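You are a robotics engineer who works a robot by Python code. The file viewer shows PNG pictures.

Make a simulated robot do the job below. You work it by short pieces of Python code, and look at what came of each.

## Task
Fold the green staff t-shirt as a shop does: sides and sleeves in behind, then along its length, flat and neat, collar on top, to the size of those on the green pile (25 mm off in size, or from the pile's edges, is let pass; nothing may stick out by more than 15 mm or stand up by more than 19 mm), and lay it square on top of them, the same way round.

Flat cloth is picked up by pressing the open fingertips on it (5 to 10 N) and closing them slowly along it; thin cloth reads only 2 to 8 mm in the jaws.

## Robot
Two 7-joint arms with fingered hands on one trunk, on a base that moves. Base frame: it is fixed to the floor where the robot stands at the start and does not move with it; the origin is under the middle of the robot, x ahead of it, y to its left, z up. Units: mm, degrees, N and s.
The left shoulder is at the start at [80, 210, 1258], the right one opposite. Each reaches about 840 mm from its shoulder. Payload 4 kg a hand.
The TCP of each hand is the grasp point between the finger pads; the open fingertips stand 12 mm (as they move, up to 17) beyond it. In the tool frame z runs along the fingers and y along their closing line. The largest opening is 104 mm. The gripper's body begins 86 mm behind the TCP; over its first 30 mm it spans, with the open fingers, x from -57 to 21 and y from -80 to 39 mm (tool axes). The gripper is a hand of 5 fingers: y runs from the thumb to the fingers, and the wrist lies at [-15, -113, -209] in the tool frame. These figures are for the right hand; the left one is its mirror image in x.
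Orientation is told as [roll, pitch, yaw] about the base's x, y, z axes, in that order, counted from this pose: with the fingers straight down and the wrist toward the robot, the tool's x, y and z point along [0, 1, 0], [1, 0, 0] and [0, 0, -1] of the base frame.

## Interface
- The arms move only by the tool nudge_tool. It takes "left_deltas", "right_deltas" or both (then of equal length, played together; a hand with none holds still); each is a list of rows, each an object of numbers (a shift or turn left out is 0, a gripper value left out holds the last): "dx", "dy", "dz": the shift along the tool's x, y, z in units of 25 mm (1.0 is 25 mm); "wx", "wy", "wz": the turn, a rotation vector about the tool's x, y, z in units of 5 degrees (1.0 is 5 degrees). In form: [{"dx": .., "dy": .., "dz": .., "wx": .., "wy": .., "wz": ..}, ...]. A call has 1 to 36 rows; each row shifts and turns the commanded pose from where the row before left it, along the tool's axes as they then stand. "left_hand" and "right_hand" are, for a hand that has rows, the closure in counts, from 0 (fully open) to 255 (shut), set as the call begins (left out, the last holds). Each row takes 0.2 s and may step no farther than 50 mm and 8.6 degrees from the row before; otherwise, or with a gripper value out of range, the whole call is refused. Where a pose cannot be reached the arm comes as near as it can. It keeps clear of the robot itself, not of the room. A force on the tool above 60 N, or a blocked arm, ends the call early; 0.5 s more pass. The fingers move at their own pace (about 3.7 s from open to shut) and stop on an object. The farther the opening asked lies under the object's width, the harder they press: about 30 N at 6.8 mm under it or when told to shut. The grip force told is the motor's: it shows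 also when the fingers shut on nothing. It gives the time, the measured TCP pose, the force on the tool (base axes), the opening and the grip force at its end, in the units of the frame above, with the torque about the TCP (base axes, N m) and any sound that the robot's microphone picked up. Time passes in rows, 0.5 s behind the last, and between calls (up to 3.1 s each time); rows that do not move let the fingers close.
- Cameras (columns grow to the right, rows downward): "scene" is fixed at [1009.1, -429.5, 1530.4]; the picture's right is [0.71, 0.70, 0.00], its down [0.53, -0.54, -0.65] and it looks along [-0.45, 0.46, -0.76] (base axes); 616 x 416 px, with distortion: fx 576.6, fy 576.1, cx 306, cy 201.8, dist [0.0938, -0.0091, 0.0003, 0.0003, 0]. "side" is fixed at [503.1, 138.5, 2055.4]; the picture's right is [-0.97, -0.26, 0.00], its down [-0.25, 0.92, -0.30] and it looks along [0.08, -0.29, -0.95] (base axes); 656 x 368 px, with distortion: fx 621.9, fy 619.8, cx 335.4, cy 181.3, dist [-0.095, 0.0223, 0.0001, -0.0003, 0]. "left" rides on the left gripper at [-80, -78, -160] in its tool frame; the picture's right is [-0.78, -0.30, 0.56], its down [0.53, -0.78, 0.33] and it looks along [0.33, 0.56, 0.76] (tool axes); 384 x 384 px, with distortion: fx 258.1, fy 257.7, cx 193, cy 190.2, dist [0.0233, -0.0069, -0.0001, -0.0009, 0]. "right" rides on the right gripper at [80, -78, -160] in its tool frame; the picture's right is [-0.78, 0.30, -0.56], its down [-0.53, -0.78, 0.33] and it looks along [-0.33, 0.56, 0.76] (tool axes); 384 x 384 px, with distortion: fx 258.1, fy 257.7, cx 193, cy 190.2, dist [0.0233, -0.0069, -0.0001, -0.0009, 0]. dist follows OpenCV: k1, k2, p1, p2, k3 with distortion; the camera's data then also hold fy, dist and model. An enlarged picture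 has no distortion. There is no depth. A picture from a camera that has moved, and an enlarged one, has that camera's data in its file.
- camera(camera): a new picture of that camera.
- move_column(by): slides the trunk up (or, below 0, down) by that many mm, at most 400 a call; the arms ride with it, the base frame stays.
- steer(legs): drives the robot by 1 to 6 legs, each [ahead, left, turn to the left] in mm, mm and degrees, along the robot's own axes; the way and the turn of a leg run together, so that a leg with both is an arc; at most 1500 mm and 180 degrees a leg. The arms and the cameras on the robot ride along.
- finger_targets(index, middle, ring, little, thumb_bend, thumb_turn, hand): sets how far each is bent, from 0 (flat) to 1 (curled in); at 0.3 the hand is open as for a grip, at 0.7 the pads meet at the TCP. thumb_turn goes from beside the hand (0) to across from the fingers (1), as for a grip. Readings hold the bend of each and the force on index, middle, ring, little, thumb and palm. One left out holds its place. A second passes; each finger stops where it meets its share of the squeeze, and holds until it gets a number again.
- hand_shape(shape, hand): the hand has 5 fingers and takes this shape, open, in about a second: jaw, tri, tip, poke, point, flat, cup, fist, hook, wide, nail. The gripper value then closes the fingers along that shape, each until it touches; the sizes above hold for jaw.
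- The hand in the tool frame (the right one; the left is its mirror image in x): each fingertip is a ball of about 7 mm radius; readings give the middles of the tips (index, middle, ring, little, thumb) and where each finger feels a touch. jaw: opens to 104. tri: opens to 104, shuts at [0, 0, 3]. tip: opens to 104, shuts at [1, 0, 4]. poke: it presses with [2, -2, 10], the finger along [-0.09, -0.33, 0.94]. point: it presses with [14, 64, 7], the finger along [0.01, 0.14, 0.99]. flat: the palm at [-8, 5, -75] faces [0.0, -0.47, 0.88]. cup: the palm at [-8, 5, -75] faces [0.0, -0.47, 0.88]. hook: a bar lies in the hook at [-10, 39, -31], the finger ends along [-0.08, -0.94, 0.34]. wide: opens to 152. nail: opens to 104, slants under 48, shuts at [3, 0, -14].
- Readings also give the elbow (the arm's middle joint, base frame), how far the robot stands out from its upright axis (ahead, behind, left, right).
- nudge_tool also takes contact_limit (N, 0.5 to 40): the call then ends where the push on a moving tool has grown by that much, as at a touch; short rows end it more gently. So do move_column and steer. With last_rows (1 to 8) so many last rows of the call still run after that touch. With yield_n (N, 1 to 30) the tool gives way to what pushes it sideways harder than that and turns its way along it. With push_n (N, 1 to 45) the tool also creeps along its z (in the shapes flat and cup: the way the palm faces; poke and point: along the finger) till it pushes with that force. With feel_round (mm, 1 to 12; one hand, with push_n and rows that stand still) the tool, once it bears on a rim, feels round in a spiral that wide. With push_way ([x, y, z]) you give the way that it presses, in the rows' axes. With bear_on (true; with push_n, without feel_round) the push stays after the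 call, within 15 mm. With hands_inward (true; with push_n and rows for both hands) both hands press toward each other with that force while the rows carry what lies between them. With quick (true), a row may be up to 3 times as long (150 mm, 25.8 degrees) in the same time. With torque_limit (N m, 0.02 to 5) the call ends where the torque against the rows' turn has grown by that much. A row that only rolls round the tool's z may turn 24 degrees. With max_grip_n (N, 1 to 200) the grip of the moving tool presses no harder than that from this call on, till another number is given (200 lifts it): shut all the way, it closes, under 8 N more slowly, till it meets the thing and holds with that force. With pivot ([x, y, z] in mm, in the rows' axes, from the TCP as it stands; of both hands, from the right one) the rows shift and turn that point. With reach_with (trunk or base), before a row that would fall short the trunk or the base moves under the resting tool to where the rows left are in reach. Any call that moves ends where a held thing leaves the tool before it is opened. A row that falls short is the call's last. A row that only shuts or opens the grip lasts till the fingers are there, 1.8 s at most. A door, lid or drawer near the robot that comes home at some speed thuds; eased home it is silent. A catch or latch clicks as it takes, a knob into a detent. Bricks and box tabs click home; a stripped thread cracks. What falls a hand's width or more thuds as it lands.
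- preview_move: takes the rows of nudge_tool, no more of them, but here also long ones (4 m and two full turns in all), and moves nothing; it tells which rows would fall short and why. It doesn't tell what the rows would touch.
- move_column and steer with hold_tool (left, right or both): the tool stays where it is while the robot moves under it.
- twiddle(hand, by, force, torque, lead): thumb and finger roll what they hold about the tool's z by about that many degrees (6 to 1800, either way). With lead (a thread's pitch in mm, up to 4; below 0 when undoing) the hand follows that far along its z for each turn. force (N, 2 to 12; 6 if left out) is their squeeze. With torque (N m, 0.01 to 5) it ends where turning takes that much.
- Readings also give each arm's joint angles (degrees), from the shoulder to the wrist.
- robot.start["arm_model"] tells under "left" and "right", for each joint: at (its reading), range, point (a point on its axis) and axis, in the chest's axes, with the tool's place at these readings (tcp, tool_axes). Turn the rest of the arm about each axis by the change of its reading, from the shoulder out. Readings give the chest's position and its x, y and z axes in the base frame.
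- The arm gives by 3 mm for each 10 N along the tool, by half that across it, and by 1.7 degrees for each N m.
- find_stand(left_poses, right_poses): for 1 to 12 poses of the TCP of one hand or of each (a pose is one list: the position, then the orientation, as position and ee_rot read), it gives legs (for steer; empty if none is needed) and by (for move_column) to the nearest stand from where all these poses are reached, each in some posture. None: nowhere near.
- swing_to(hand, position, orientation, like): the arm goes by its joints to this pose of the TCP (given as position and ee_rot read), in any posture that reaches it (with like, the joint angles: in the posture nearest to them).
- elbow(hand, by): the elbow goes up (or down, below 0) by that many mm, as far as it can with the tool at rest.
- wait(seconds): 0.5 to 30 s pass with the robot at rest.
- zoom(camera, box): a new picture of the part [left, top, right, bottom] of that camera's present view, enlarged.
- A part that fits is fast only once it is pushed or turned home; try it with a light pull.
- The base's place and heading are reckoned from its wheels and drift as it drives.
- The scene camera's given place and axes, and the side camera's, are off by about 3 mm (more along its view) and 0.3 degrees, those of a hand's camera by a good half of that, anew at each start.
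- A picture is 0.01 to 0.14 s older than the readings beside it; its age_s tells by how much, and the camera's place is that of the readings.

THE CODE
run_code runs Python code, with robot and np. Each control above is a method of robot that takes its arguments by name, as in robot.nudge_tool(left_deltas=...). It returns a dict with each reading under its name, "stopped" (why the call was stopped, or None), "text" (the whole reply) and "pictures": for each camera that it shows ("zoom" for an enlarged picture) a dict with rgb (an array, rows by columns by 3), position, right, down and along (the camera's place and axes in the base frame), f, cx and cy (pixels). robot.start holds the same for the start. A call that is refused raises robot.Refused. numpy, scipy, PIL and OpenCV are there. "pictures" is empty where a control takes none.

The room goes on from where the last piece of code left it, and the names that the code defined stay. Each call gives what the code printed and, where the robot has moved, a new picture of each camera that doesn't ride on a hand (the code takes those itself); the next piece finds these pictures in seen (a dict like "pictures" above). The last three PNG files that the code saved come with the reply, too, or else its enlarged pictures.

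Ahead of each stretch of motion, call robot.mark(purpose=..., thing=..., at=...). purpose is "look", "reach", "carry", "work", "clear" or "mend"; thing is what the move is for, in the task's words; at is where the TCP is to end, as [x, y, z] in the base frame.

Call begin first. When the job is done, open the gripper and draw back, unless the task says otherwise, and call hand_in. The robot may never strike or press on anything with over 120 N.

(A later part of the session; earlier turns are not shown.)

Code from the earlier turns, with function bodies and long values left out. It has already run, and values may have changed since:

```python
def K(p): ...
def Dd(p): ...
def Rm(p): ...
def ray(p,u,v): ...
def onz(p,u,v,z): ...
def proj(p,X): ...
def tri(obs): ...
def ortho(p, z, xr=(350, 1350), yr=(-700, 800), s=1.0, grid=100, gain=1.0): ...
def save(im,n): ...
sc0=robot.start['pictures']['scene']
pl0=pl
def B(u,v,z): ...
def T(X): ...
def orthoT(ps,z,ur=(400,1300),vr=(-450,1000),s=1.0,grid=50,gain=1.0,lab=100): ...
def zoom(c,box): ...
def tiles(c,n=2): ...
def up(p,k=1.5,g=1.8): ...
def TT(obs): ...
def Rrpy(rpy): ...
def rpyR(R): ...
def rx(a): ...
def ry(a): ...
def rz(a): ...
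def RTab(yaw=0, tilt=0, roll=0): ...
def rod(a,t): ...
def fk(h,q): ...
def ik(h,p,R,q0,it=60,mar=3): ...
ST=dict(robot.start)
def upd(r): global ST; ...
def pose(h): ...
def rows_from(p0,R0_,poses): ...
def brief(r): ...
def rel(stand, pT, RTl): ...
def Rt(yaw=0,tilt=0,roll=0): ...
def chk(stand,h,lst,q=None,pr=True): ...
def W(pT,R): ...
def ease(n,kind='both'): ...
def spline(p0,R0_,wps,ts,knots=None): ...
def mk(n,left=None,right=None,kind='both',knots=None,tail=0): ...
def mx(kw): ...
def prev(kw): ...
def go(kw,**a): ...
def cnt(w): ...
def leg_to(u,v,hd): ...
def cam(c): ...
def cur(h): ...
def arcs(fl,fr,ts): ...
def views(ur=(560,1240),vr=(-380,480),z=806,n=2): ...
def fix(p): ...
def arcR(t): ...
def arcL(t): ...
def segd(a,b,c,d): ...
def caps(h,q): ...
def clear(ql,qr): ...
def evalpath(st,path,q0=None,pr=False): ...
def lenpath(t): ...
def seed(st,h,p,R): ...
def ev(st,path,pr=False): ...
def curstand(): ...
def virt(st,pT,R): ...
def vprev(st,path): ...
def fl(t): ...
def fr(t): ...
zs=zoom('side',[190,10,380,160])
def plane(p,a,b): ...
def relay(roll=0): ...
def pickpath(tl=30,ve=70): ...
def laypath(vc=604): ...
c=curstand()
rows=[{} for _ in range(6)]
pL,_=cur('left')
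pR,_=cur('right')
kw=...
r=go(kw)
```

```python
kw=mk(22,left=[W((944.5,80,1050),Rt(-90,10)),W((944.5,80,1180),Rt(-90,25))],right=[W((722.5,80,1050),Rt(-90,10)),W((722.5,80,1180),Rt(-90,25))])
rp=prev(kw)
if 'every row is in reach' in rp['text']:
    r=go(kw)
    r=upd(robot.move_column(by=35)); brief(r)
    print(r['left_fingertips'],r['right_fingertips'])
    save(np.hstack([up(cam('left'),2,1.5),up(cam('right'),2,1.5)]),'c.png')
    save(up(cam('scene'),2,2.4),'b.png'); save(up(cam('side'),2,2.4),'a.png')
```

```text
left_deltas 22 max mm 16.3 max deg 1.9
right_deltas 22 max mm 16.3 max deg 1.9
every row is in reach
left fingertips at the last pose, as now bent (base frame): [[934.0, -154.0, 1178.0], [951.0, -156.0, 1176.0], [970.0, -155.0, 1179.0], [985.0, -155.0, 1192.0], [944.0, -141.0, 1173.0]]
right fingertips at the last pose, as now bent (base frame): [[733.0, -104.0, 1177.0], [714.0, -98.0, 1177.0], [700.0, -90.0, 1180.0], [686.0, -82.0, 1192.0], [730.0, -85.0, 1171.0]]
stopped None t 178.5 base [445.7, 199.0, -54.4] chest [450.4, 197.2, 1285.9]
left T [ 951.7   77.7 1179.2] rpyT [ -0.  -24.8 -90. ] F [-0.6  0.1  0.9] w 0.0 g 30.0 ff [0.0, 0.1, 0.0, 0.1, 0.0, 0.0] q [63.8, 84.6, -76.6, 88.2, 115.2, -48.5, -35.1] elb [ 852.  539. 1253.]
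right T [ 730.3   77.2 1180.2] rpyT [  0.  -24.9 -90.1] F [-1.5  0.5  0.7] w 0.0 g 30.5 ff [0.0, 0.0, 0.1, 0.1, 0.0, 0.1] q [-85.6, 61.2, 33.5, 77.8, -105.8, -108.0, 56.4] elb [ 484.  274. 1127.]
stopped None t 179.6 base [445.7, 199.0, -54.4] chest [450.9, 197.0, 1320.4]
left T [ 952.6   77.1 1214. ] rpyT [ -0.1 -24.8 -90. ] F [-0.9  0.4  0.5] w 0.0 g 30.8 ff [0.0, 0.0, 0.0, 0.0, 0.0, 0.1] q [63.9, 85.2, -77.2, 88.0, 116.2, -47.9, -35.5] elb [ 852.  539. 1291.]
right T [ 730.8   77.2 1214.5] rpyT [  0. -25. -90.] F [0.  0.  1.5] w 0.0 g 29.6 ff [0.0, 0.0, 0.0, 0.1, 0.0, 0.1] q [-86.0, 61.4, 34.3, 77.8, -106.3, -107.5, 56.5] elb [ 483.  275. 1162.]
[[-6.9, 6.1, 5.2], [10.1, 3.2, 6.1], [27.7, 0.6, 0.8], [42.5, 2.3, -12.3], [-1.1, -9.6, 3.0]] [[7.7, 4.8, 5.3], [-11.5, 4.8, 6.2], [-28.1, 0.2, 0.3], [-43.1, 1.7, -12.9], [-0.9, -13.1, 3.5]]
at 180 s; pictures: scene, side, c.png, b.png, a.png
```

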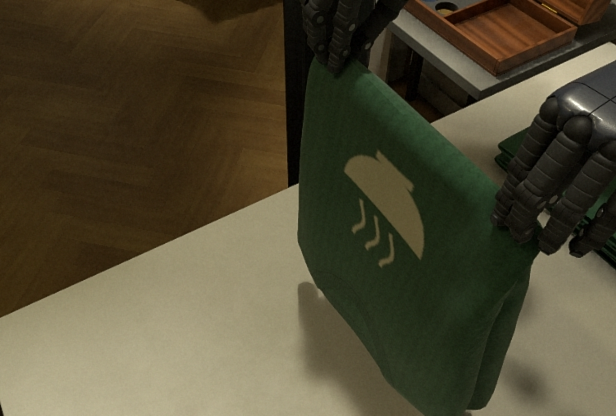

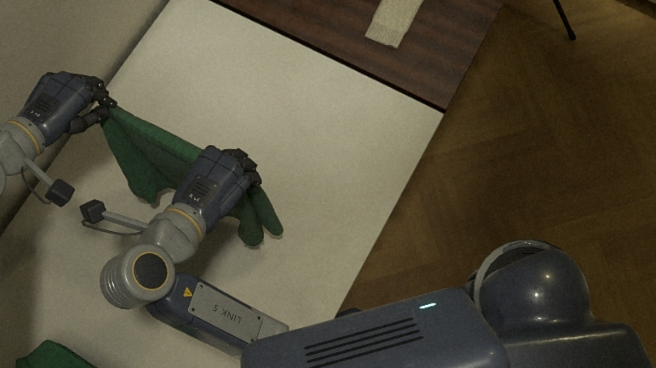

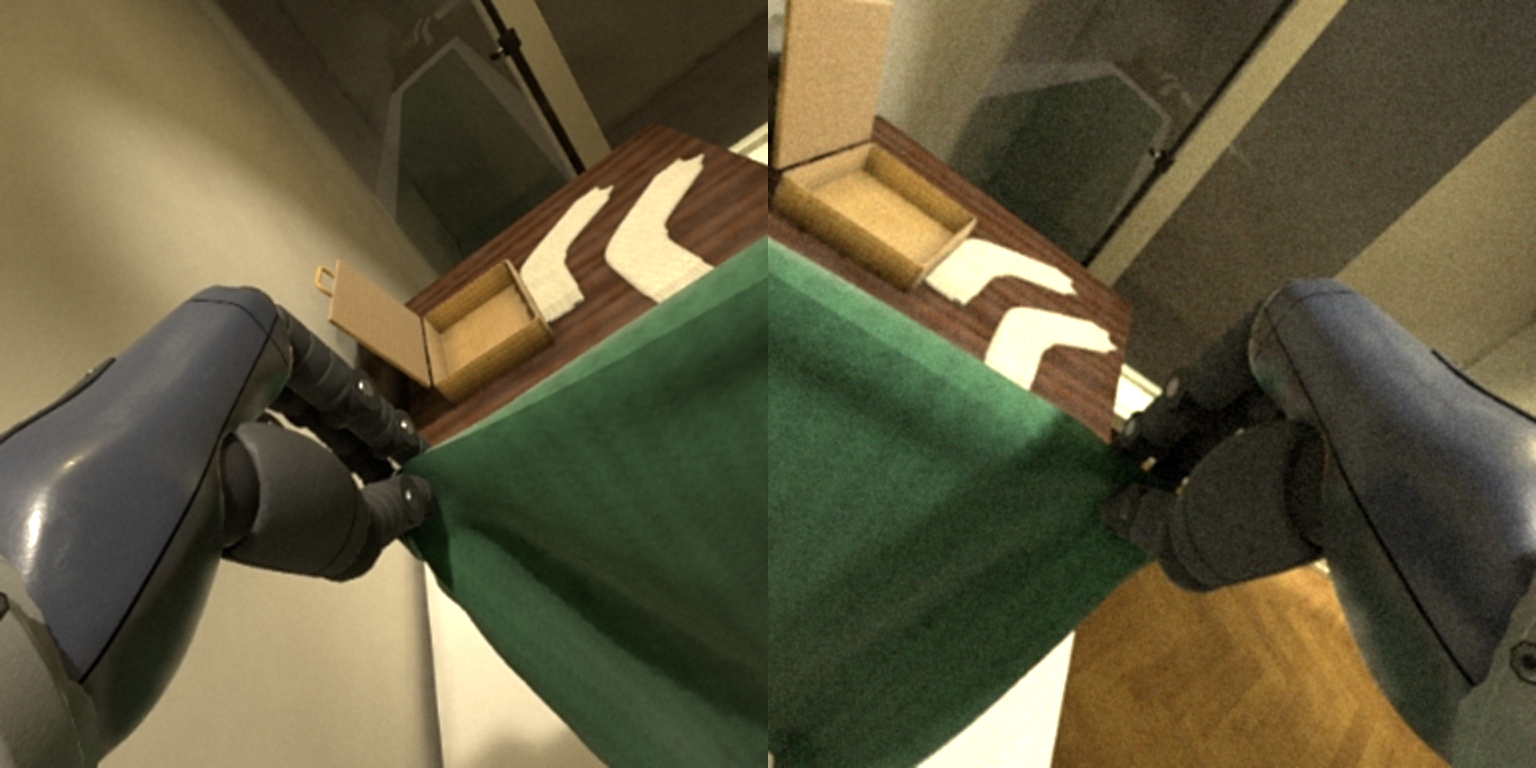

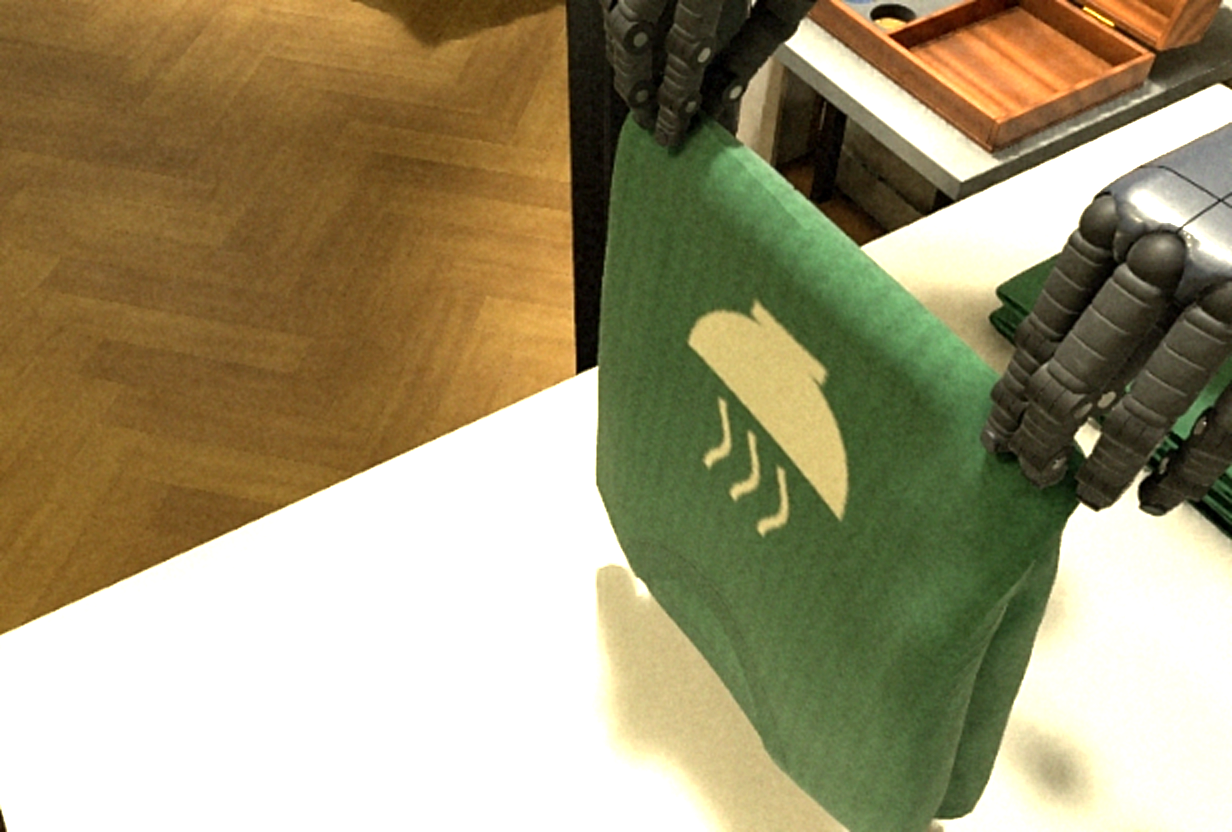

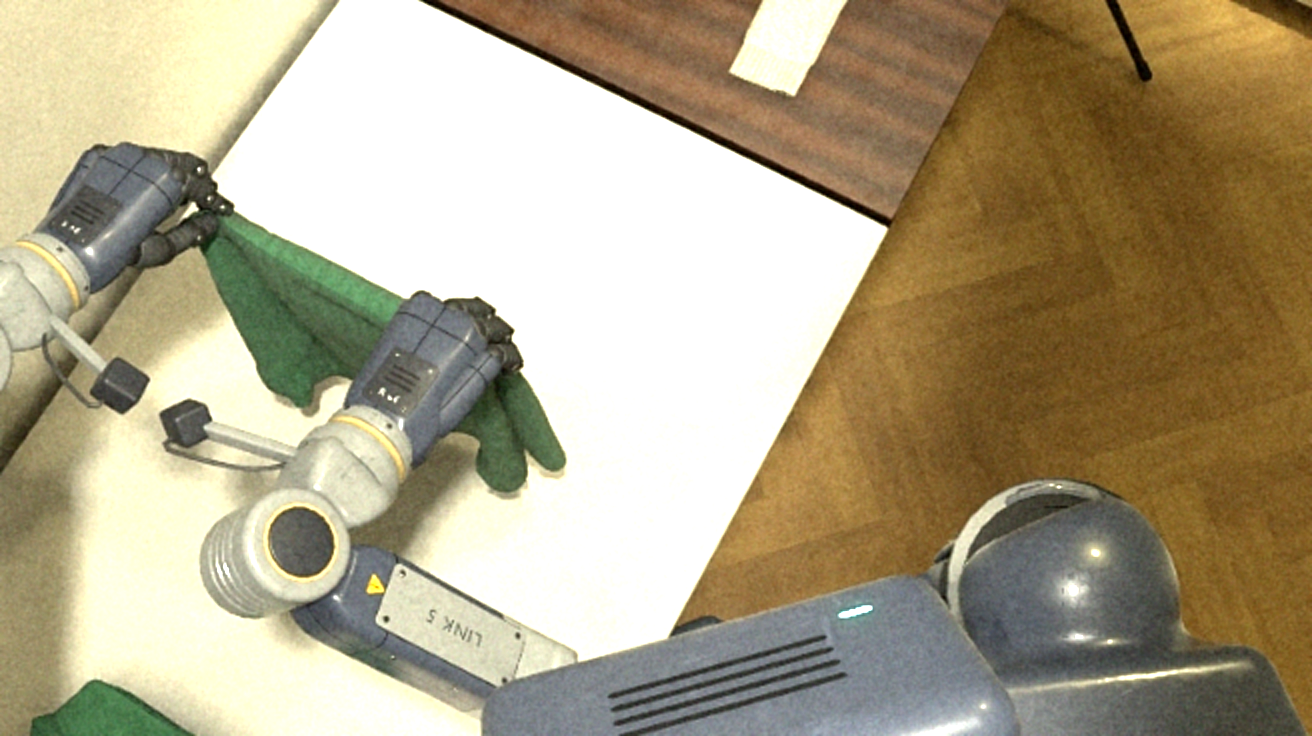

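```python
def laypath(vc=604,hs=111):
    pts=[(1030,1210,25),(1030,1170,27),(900,1085,30),(780,975,32),(700,895,35),(672,868,38),(610,880,25)]
    return [(((u,vc+hs,z),Rt(0,t)),((u,vc-hs,z),Rt(0,t))) for u,z,t in pts]
c=curstand(); q0=(np.array(ST['left_joint angles']),np.array(ST['right_joint angles']))
for stB in [(310,310,18,c[3]),(330,310,22,c[3]),(350,310,25,c[3])]:
    Rr=rz(stB[2]-c[2]); st0=[]
    for h in ('left','right'):
        p,R=cur(h); st0.append((Rr@(p-np.array([c[0],c[1],0]))+np.array([stB[0],stB[1],0]),Rr@R))
    mid=tuple(((a[0]+np.array(b[0]))/2,Rt(-15,25)) for a,b in zip(st0,laypath()[0]))
    print(stB,np.round(st0[0][0]),np.round(st0[1][0]),evalpath(stB,[tuple(st0),mid]+laypath(),q0)[0])
    _=vprev(stB,[mid]+laypath())
```

```text
(310, 310, 18, 1320.4) [ 792.  680. 1214.] [ 677.  490. 1214.] {'e': 87, 'm': 3, 'c': -15, 'z': 1023}
every row is in reach
left fingertips at the last pose, as now bent (base frame): [[919.0, 26.0, 878.0], [934.0, 33.0, 876.0], [950.0, 43.0, 879.0], [963.0, 51.0, 892.0], [920.0, 41.0, 873.0]]
right fingertips at the last pose, as now bent (base frame): [[720.0, -36.0, 878.0], [701.0, -42.0, 877.0], [684.0, -41.0, 881.0], [668.0, -41.0, 892.0], [708.0, -22.0, 872.0]]
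(330, 310, 22, 1320.4) [ 786.  712. 1214.] [ 684.  515. 1214.] {'e': 56, 'm': 3, 'c': -2, 'z': 1022}
every row is in reach
left fingertips at the last pose, as now bent (base frame): [[901.0, 13.0, 878.0], [917.0, 19.0, 876.0], [933.0, 28.0, 879.0], [947.0, 35.0, 892.0], [903.0, 28.0, 873.0]]
right fingertips at the last pose, as now bent (base frame): [[698.0, -35.0, 878.0], [679.0, -39.0, 876.0], [663.0, -38.0, 880.0], [647.0, -36.0, 892.0], [687.0, -20.0, 872.0]]
(350, 310, 25, 1320.4) [ 784.  736. 1214.] [ 693.  534. 1214.] {'e': 46, 'm': 3, 'c': 4, 'z': 1021}
every row is in reach
left fingertips at the last pose, as now bent (base frame): [[887.0, 9.0, 878.0], [903.0, 14.0, 876.0], [920.0, 22.0, 879.0], [934.0, 29.0, 892.0], [890.0, 24.0, 873.0]]
right fingertips at the last pose, as now bent (base frame): [[682.0, -29.0, 878.0], [663.0, -32.0, 876.0], [646.0, -29.0, 880.0], [630.0, -27.0, 892.0], [672.0, -13.0, 872.0]]
at 180 s; pictures: scene, side
```

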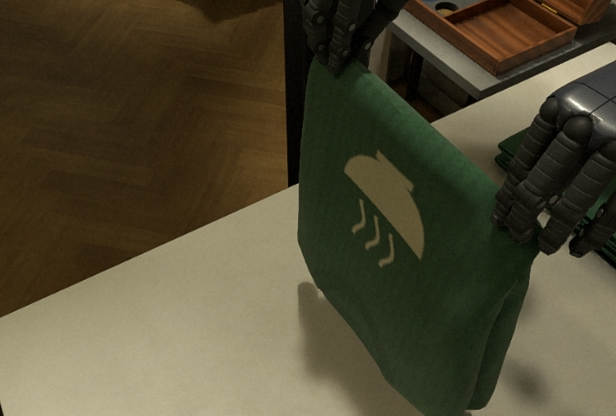

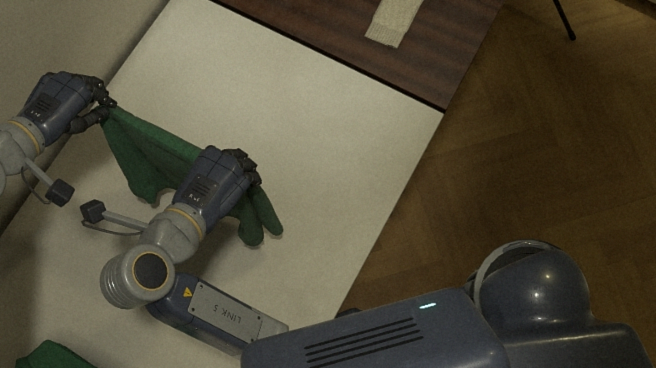

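```python
lg=leg_to(330,310,22); print(lg)
r=upd(robot.steer(legs=[lg],contact_limit=25)); brief(r); print(curstand(),r['stands out'])
print(r['left_fingertips'],r['right_fingertips'])
pl=cam('left'); pr=cam('right')
save(np.hstack([up(pl,2,1.5),up(pr,2,1.5)]),'c.png')
save(up(cam('scene'),2,2.4),'b.png')
```

```text
[-51.91655100199204, 1.8292734391100163, 62.8]
stopped None t 189.8 base [401.8, 217.6, 10.1] chest [403.2, 222.0, 1320.5]
left T [ 782.4  718.6 1214.4] rpyT [ -0.1 -24.8 -25.9] F [-0.7 -1.6  1.1] w 0.0 g 30.0 ff [0.0, 0.0, 0.0, 0.0, 0.0, 0.0] q [63.9, 85.2, -77.2, 88.1, 116.2, -48.0, -35.5] elb [ 323.  830. 1291.]
right T [ 685.8  519.1 1214.9] rpyT [  0. -25. -26.] F [ 0.6 -1.3 -0.1] w 0.0 g 29.9 ff [0.0, 0.1, 0.0, 0.0, 0.0, 0.0] q [-86.0, 61.4, 34.2, 77.9, -106.4, -107.6, 56.5] elb [ 399.  383. 1162.]
(np.float64(331.36700622133634), np.float64(307.9788147705123), 23.7, 1320.5) [620.0, 270.0, 560.0, 280.0]
[[-6.9, 6.1, 5.2], [10.1, 3.2, 6.1], [27.7, 0.6, 0.8], [42.5, 2.3, -12.3], [0.2, -8.3, 2.1]] [[7.1, 5.6, 5.3], [-11.6, 1.9, 5.1], [-28.0, 0.7, 0.3], [-43.1, 1.7, -12.9], [5.3, -12.5, 2.8]]
at 191 s; pictures: scene, side, c.png, b.png
```

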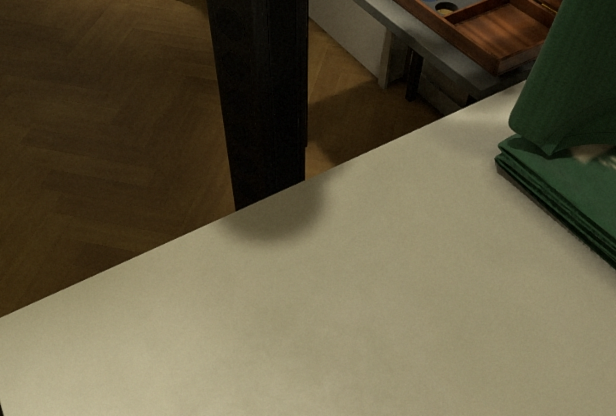

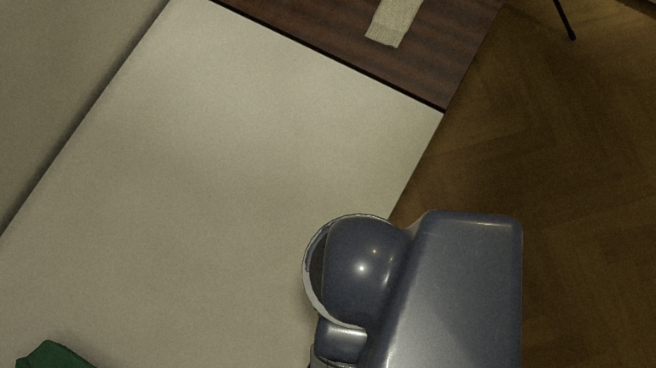

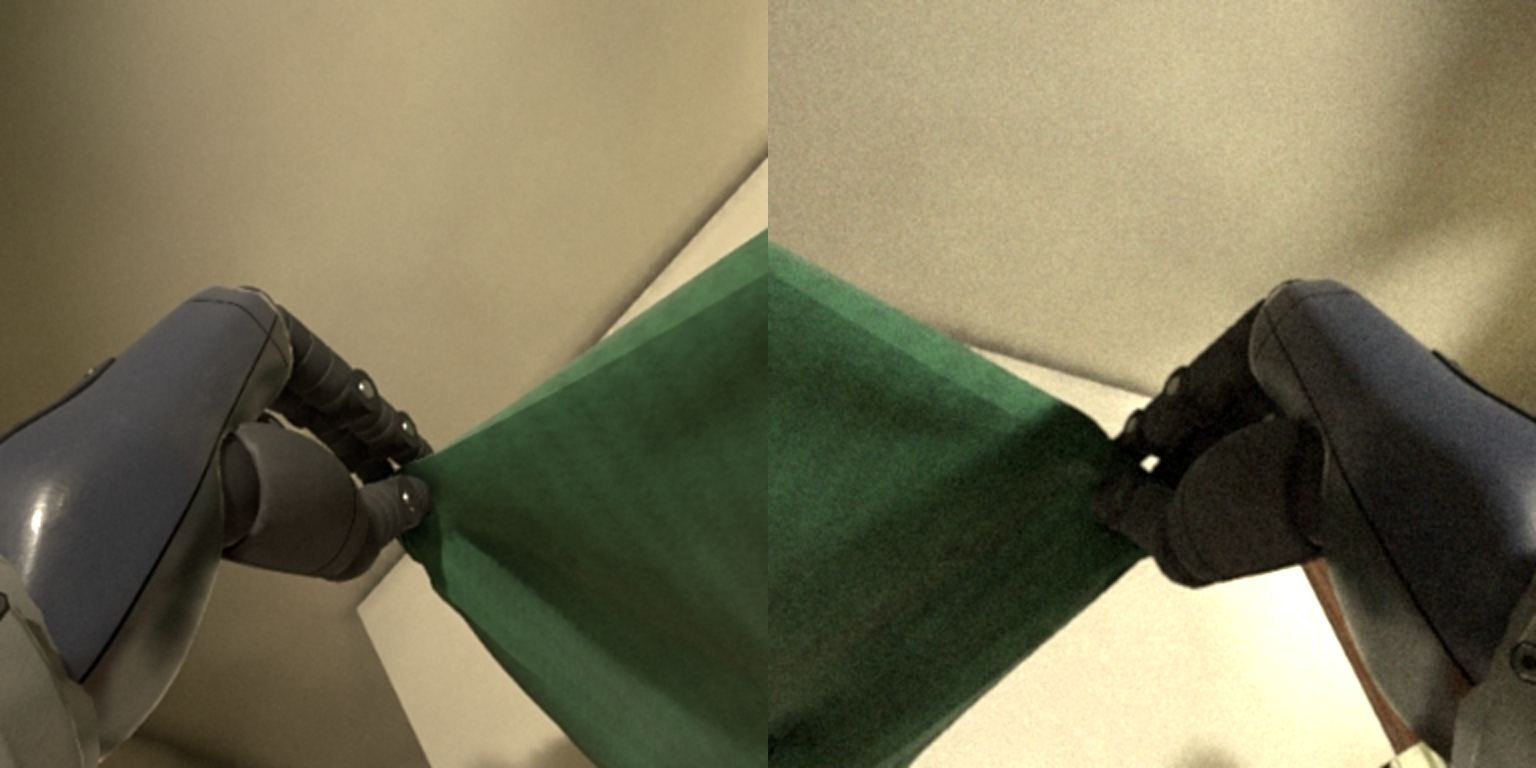

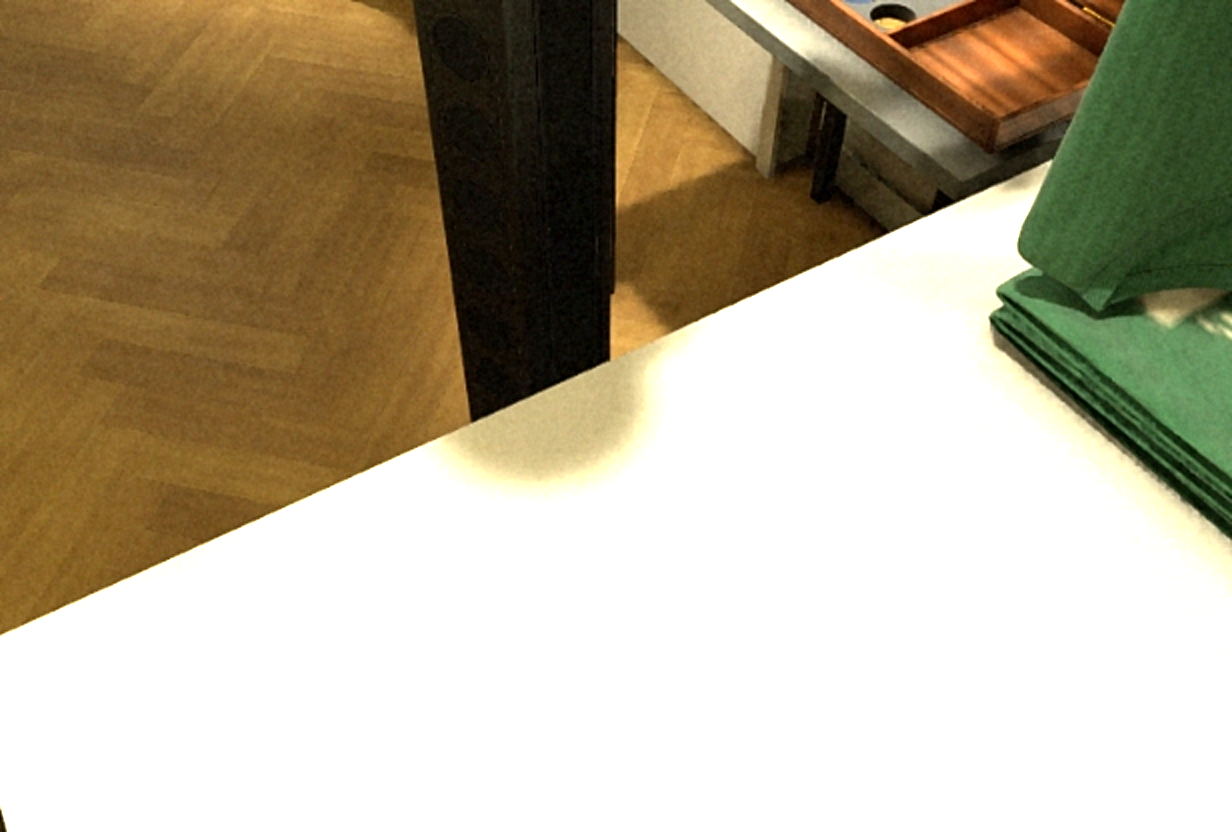

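```python
for nm,p,pts in [('L',pl,[(357,609),(427,766),(395,568),(600,341),(767,158)]),('R',pr,[(975-768,345),(1140-768,396),(1305-768,566),(1400-768,755)])]:
    for a,b in pts: print(nm,(a,b),np.round(T(onz(p,a/2-0.25,b/2-0.25,800)),1))
print('start: far-left corner',np.round(T(onz(pl0,130/2,233/2,800)),1),'near-left',np.round(T(onz(zs if False else sc0,608,44,800)),1))
save(np.hstack([orthoT([pl],800,ur=(850,1300),vr=(300,1000),s=1.1,gain=1.5,grid=50,lab=100),orthoT([pr],800,ur=(850,1300),vr=(300,1000),s=1.1,gain=1.3,grid=50,lab=100)]),'a.png')
save(orthoT([pr],800,ur=(450,1300),vr=(-450,700),s=1,gain=1.2,grid=50,lab=100),'b.png')
```

```text
L (357, 609) [1216.7  933.2  800. ]
L (427, 766) [978.5 937.8 800. ]
L (395, 568) [1215.3  852.9  800. ]
L (600, 341) [1218.4  393.7  800. ]
L (767, 158) [1.2202e+03 6.0000e-01 8.0000e+02]
R (207, 345) [1229.2  318.6  800. ]
R (372, 396) [1222.6  -43.5  800. ]
R (537, 566) [ 852.  -356.3  800. ]
R (632, 755) [ 527.  -352.3  800. ]
start: far-left corner [1209.2  922.5  800. ] near-left [519.7 910.8 800. ]
at 191 s; pictures: a.png, b.png
```

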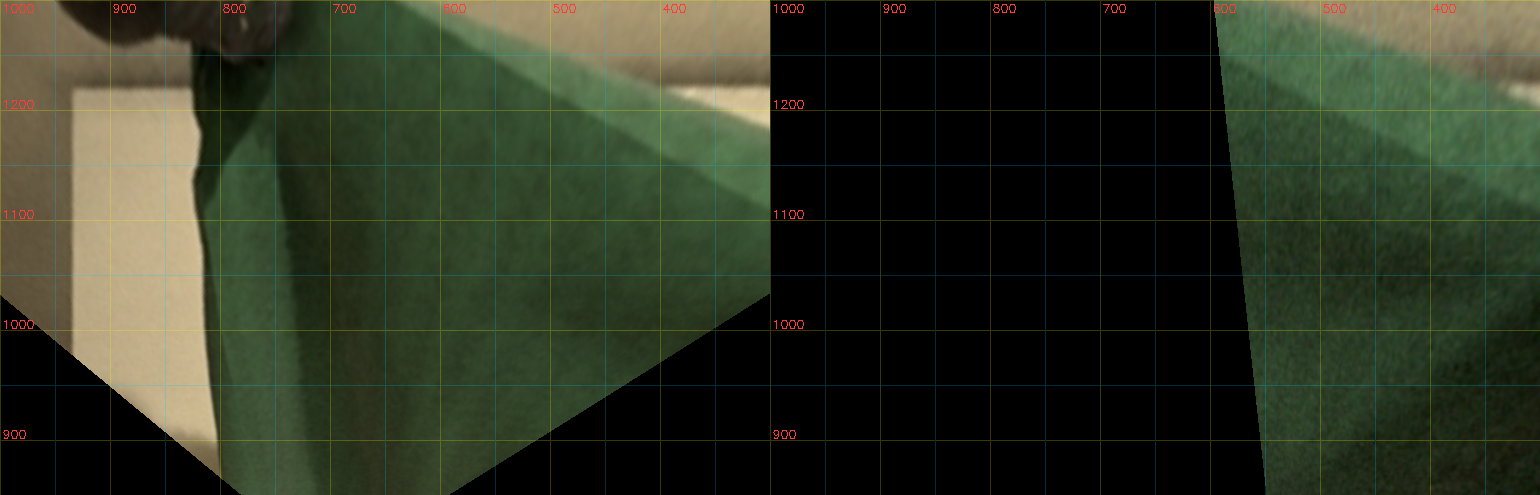

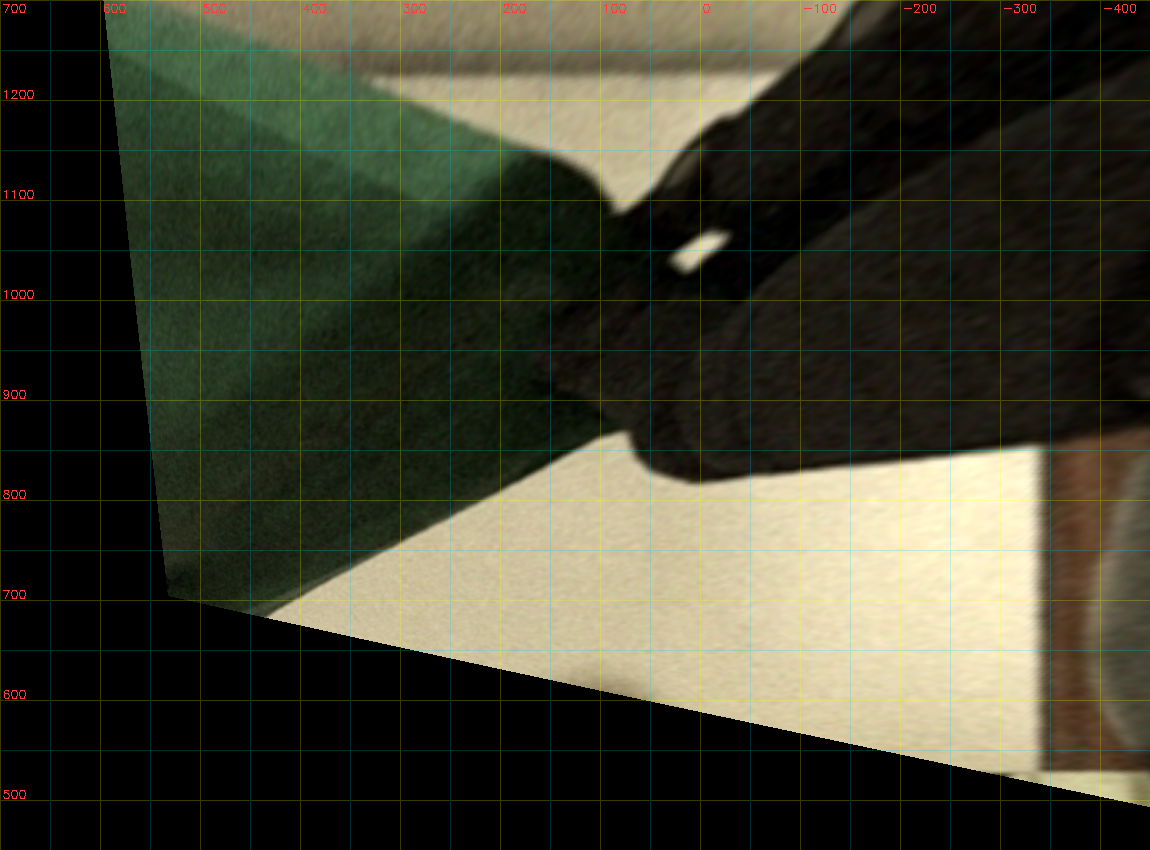

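```python
OFF=np.array([10.,9.,0.])
print(cur('left')); print(cur('right'))
ps=cam('scene'); pl=cam('left'); pr=cam('right'); pd=cam('side')
save(up(ps,2,1.0),'s.png'); save(up(pl,2,1.0),'l.png'); save(up(pr,2,1.0),'r.png')
```

```text
(array([ 772.35993675,  709.61501472, 1214.4       ]), array([[ 0.43745967,  0.81659829,  0.37655845],
       [ 0.89923663, -0.39651883, -0.18478716],
       [-0.00158437,  0.41945208, -0.9077761 ]]))
(array([ 675.76415763,  510.10728189, 1214.9       ]), array([[ 0.43837115,  0.81458404,  0.37984678],
       [ 0.89879405, -0.39729918, -0.18526365],
       [ 0.        ,  0.42261826, -0.90630779]]))
at 194 s; pictures: s.png, l.png, r.png
```

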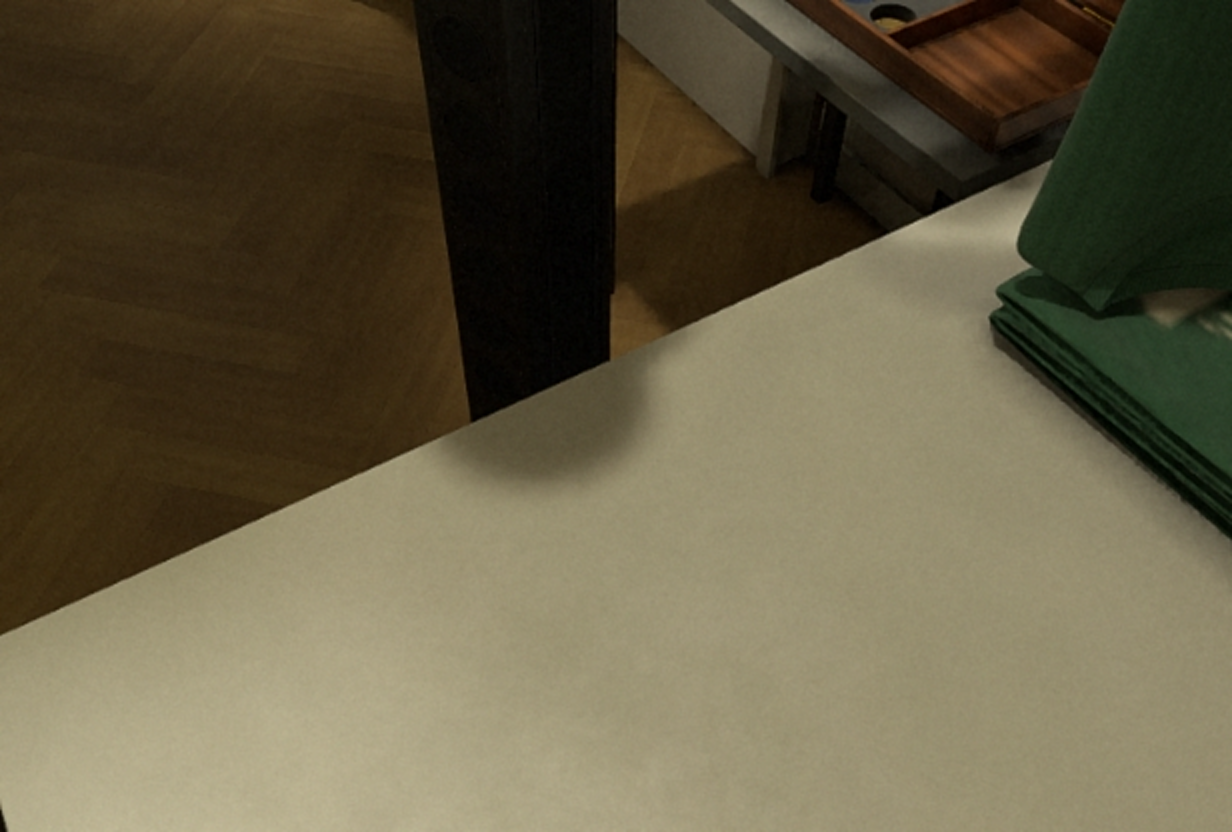

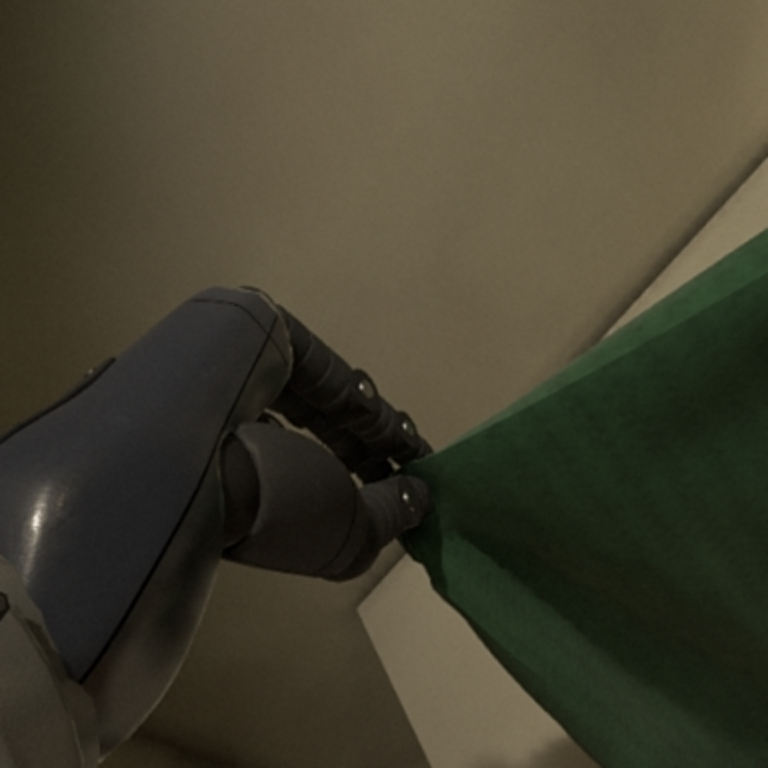

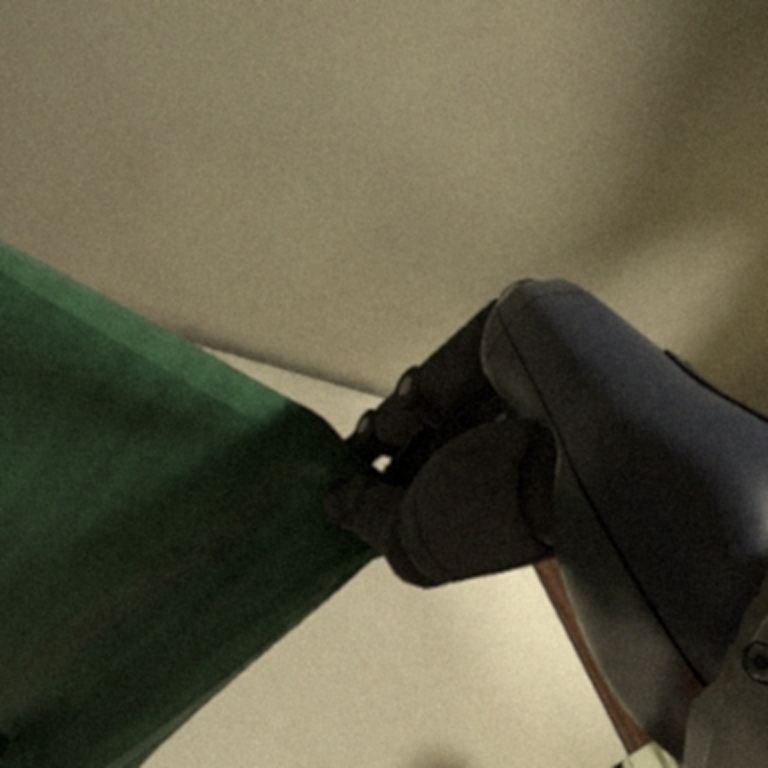

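```python
def pair(u,v,z,yaw,tilt,hs=111):
    d=np.array([-np.sin(np.radians(yaw)),np.cos(np.radians(yaw)),0])*hs
    c=np.array([u,v,z],float); R=Rt(yaw,tilt)
    return W(c+d,R),W(c-d,R)
wp=[pair(800,608,1216,-19,25),pair(880,606,1218,-11.5,25),pair(960,604,1216,-4,25),pair(1018,604,1203,0,25.5),pair(1030,604,1172,0,27)]
kw=mk(20,left=[w[0] for w in wp],right=[w[1] for w in wp],kind='both')
rp=prev(kw); print(rp['text'][:400]); print(mx(kw))
if 'every row is in reach' in rp['text']:
    robot.mark(purpose='carry',thing='folded green staff t-shirt, to the far edge of the green pile',at=wp[-1][1][0].tolist())
    r=go(kw)
    ps=cam('scene'); pl=cam('left'); pr=cam('right'); pd=cam('side')
    save(np.hstack([up(pl,2,1.2),up(pr,2,1.2)]),'lr.png'); save(up(pd,2,1.0),'d.png')
```

```text
left_deltas 20 max mm 19.3 max deg 2.2
right_deltas 20 max mm 25.9 max deg 2.1
every row is in reach
left fingertips at the last pose, as now bent (base frame): [[1186.0, 450.0, 1171.0], [1188.0, 467.0, 1169.0], [1187.0, 486.0, 1172.0], [1187.0, 501.0, 1184.0], [1174.0, 460.0, 1167.0]]
right fingertips at the last pose, as now bent (base frame): [[1138.0, 248.0, 1171.0], [1130.0, 230.0, 1169.0], [1122.0, 216.0, 1173.0], [1114.0, 202.0, 1185.0], [1121.0, 250.0, 1164.0]]
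every row is in reach
left fingertips at the last pose, as now bent (base frame): [[1186.0, 450.0, 1171.0], [1188.0, 467.0, 1169.0], [1187.0, 486.0, 1172.0], [1187.0, 501.0, 1184.0], [1174.0, 460.0, 1167.0]]
right fingertips at the last pose, as now bent (base frame): [[1138.0, 248.0, 1171.0], [1130.0, 230.0, 1169.0], [1122.0, 216.0, 1173.0], [1114.0, 202.0, 1185.0], [1121.0, 250.0, 1164.0]]
left_deltas 20 max mm 19.3 max deg 2.2
right_deltas 20 max mm 25.9 max deg 2.1
None
stopped None t 201.6 base [401.8, 217.6, 10.1] chest [405.5, 220.8, 1320.4]
left T [1039.8  723.9 1172.9] rpyT [  0.1 -27.2  -0.1] F [0.2 0.4 0.3] w 0.0 g 29.8 ff [0.0, 0.0, 0.0, 0.0, 0.1, 0.0] q [18.4, 89.8, -92.7, 39.9, 96.2, -23.8, -4.9] elb [ 539.  747. 1320.]
right T [1040.3  501.9 1172. ] rpyT [  0.1 -27.   -0.1] F [-1.3 -1.3  0.8] w 0.0 g 30.3 ff [0.0, 0.1, 0.1, 0.0, 0.0, 0.0] q [-44.3, 64.8, 46.9, 65.4, -70.2, -52.7, 25.4] elb [ 582.  397. 1181.]
at 202 s; pictures: scene, side, lr.png, d.png
```

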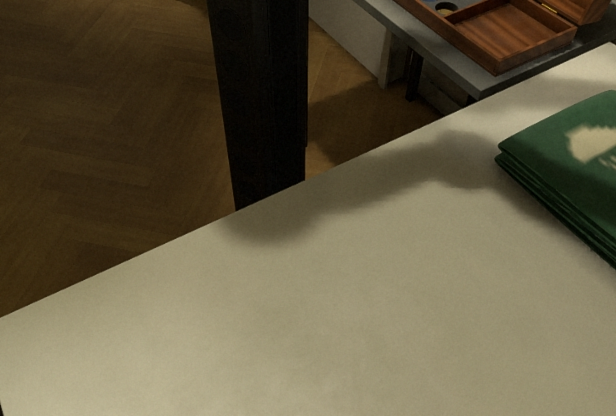

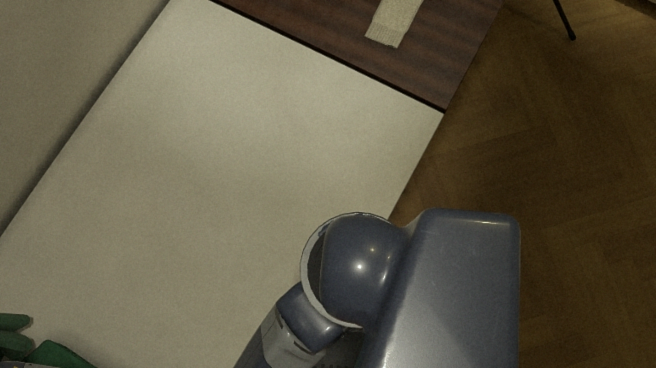

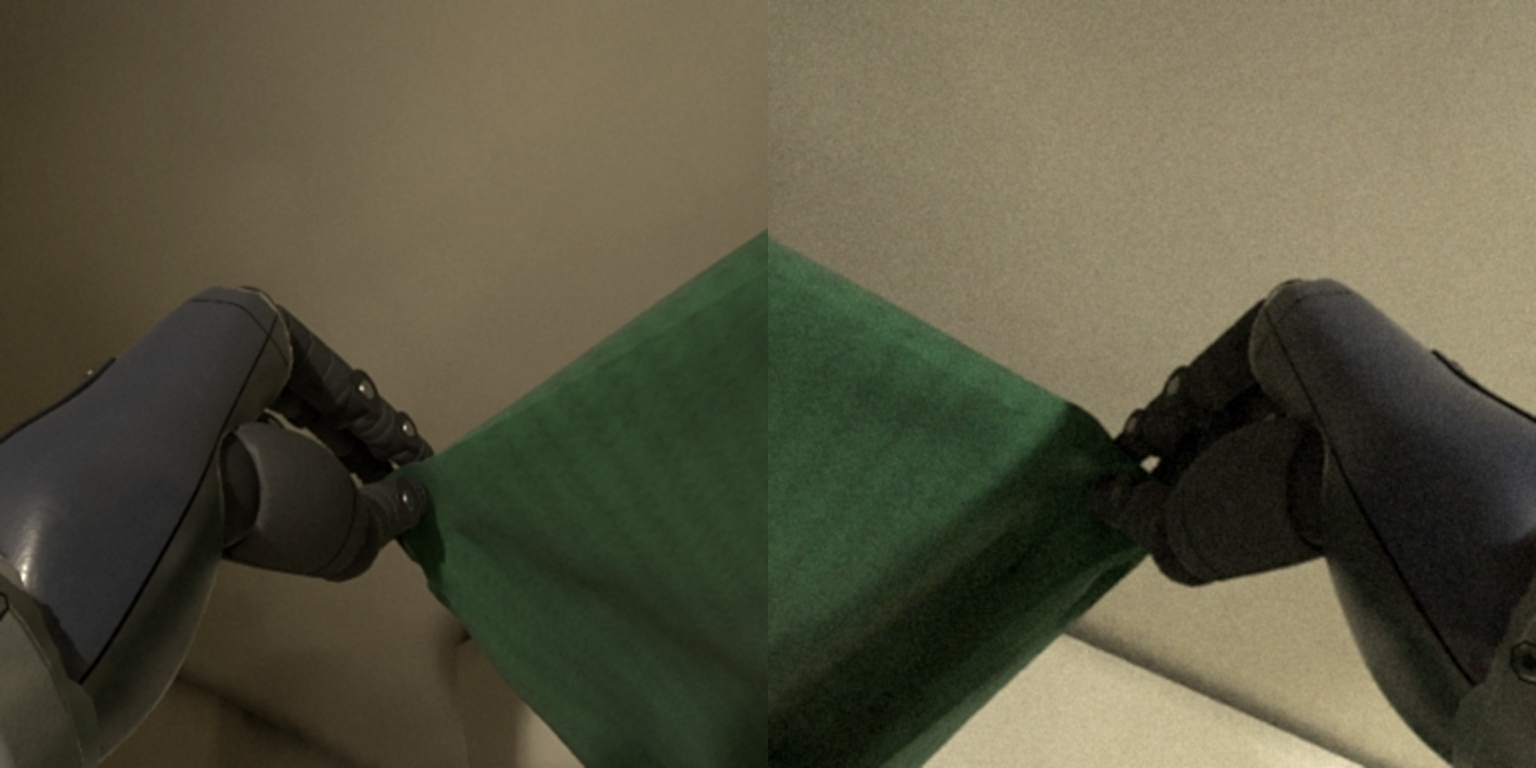

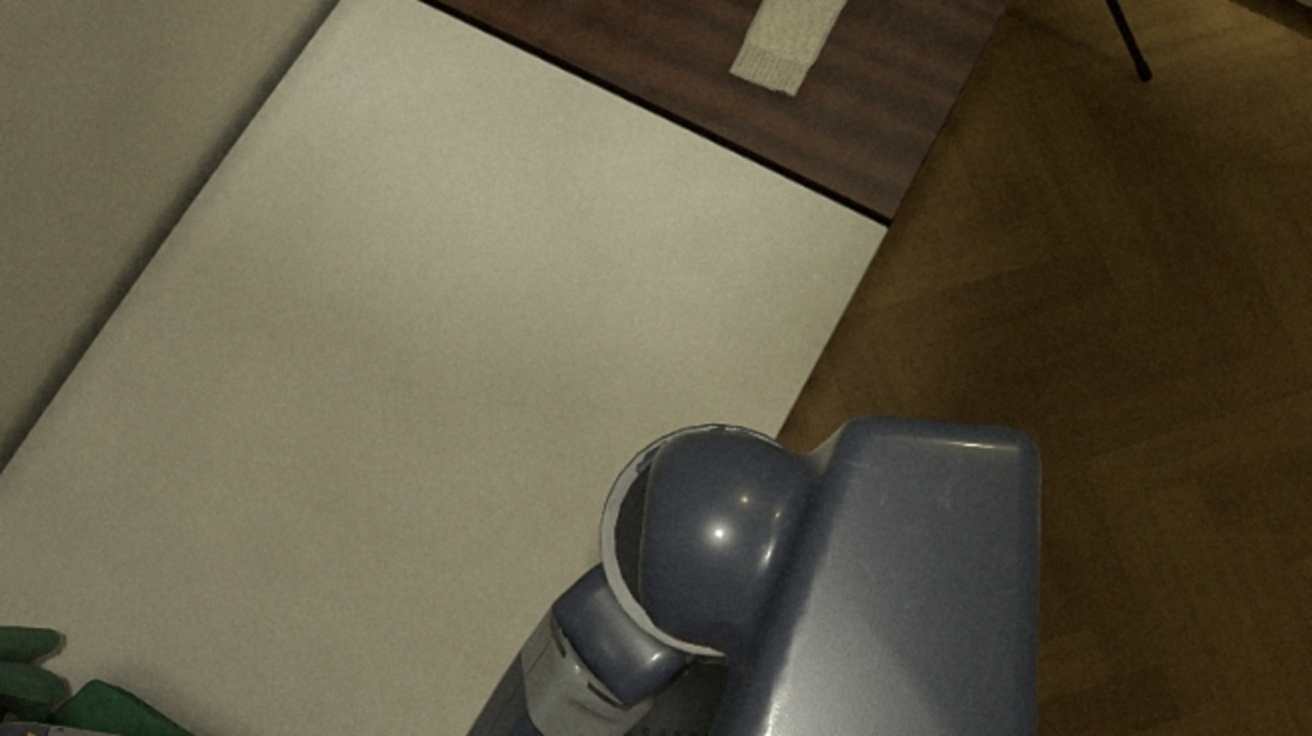

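```python
z=zoom('side',[0,288,140,368]); save(up(z,1,1.6),'z.png')
print(z['rgb'].shape)
for nm,P in dict(tcpR=(1030,493,1172),topR=(1030,465,1172),midR=(1030,465,1000),botR=(1030,465,835),pileR=(980,464,850)).items():
    print(nm,np.round(proj(z,np.array([B(*P)])),0))
```

```text
(373, 656, 3)
tcpR [[-430.  176.]]
topR [[-371.   98.]]
midR [[-72. 144.]]
botR [[138. 176.]]
pileR [[216. 229.]]
at 205 s; pictures: z.png
```

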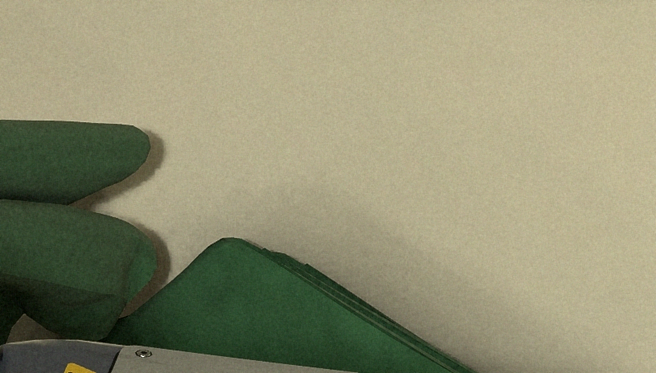

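```python
for px in [(150,145),(135,125),(157,255),(125,220),(110,338),(230,238),(0,122),(0,200)]:
    print(px,[np.round(T(onz(z,px[0],px[1],zz)),0) for zz in (820,840,860)])
```

```text
(150, 145) [array([1041.,  454.,  820.]), array([1031.,  451.,  840.]), array([1022.,  447.,  860.])]
(135, 125) [array([1052.,  450.,  820.]), array([1042.,  447.,  840.]), array([1033.,  444.,  860.])]
(157, 255) [array([1009.,  491.,  820.]), array([1000.,  487.,  840.]), array([991., 483., 860.])]
(125, 220) [array([1030.,  485.,  820.]), array([1021.,  482.,  840.]), array([1012.,  478.,  860.])]
(110, 338) [array([1005.,  529.,  820.]), array([996., 524., 840.]), array([988., 520., 860.])]
(230, 238) [array([985., 469., 820.]), array([976., 466., 840.]), array([968., 462., 860.])]
(0, 122) [array([1106.,  478.,  820.]), array([1095.,  474.,  840.]), array([1085.,  471.,  860.])]
(0, 200) [array([1084.,  505.,  820.]), array([1074.,  501.,  840.]), array([1064.,  497.,  860.])]
at 205 s; pictures: none, as the robot has not moved
```

```python
wp=[pair(975,605,1140,0,28),pair(900,605,1085,0,30),pair(790,605,985,0,32),pair(735,605,932,0,34)]
kw=mk(22,left=[w[0] for w in wp],right=[w[1] for w in wp],kind='both')
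rp=prev(kw)
if 'every row is in reach' in rp['text']:
    robot.mark(purpose='carry',thing='folded green staff t-shirt, laid on the green pile',at=wp[-1][1][0].tolist())
    r=go(kw)
    ps=zoom('scene',[440,60,616,300]); pl=cam('left'); pr=cam('right'); pd=zoom('side',[0,288,140,368])
    save(np.hstack([up(pl,2,1.3),up(pr,2,1.3)]),'lr.png'); save(up(ps,2,1.5),'s.png'); save(up(pd,1,1.5),'d.png')
```

```text
left_deltas 22 max mm 23.7 max deg 0.5
right_deltas 22 max mm 23.7 max deg 0.5
every row is in reach
left fingertips at the last pose, as now bent (base frame): [[898.0, 520.0, 931.0], [901.0, 537.0, 929.0], [900.0, 556.0, 931.0], [898.0, 572.0, 943.0], [888.0, 531.0, 926.0]]
right fingertips at the last pose, as now bent (base frame): [[851.0, 318.0, 932.0], [841.0, 301.0, 929.0], [835.0, 286.0, 932.0], [826.0, 273.0, 944.0], [836.0, 322.0, 923.0]]
stopped None t 213.8 base [401.8, 217.6, 10.1] chest [402.6, 220.9, 1320.6]
left T [743.6 724.8 931.7] rpyT [  0.  -33.6   0.2] F [ 0.1 -0.2  0.9] w 0.0 g 29.9 ff [0.0, 0.0, 0.0, 0.0, 0.0, 0.0] q [83.2, 49.3, -115.1, 88.9, 18.9, 0.2, 27.7] elb [ 245.  750. 1131.]
right T [744.8 502.2 932.8] rpyT [  0.1 -34.    0.3] F [ 1.4 -0.2  2.2] w 0.0 g 29.7 ff [0.1, 0.1, 0.0, 0.0, 0.0, 0.0] q [-92.2, 14.2, 40.3, 78.6, -79.7, -76.4, 85.9] elb [ 457.  193. 1026.]
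at 214 s; pictures: scene, side, lr.png, s.png, d.png
```

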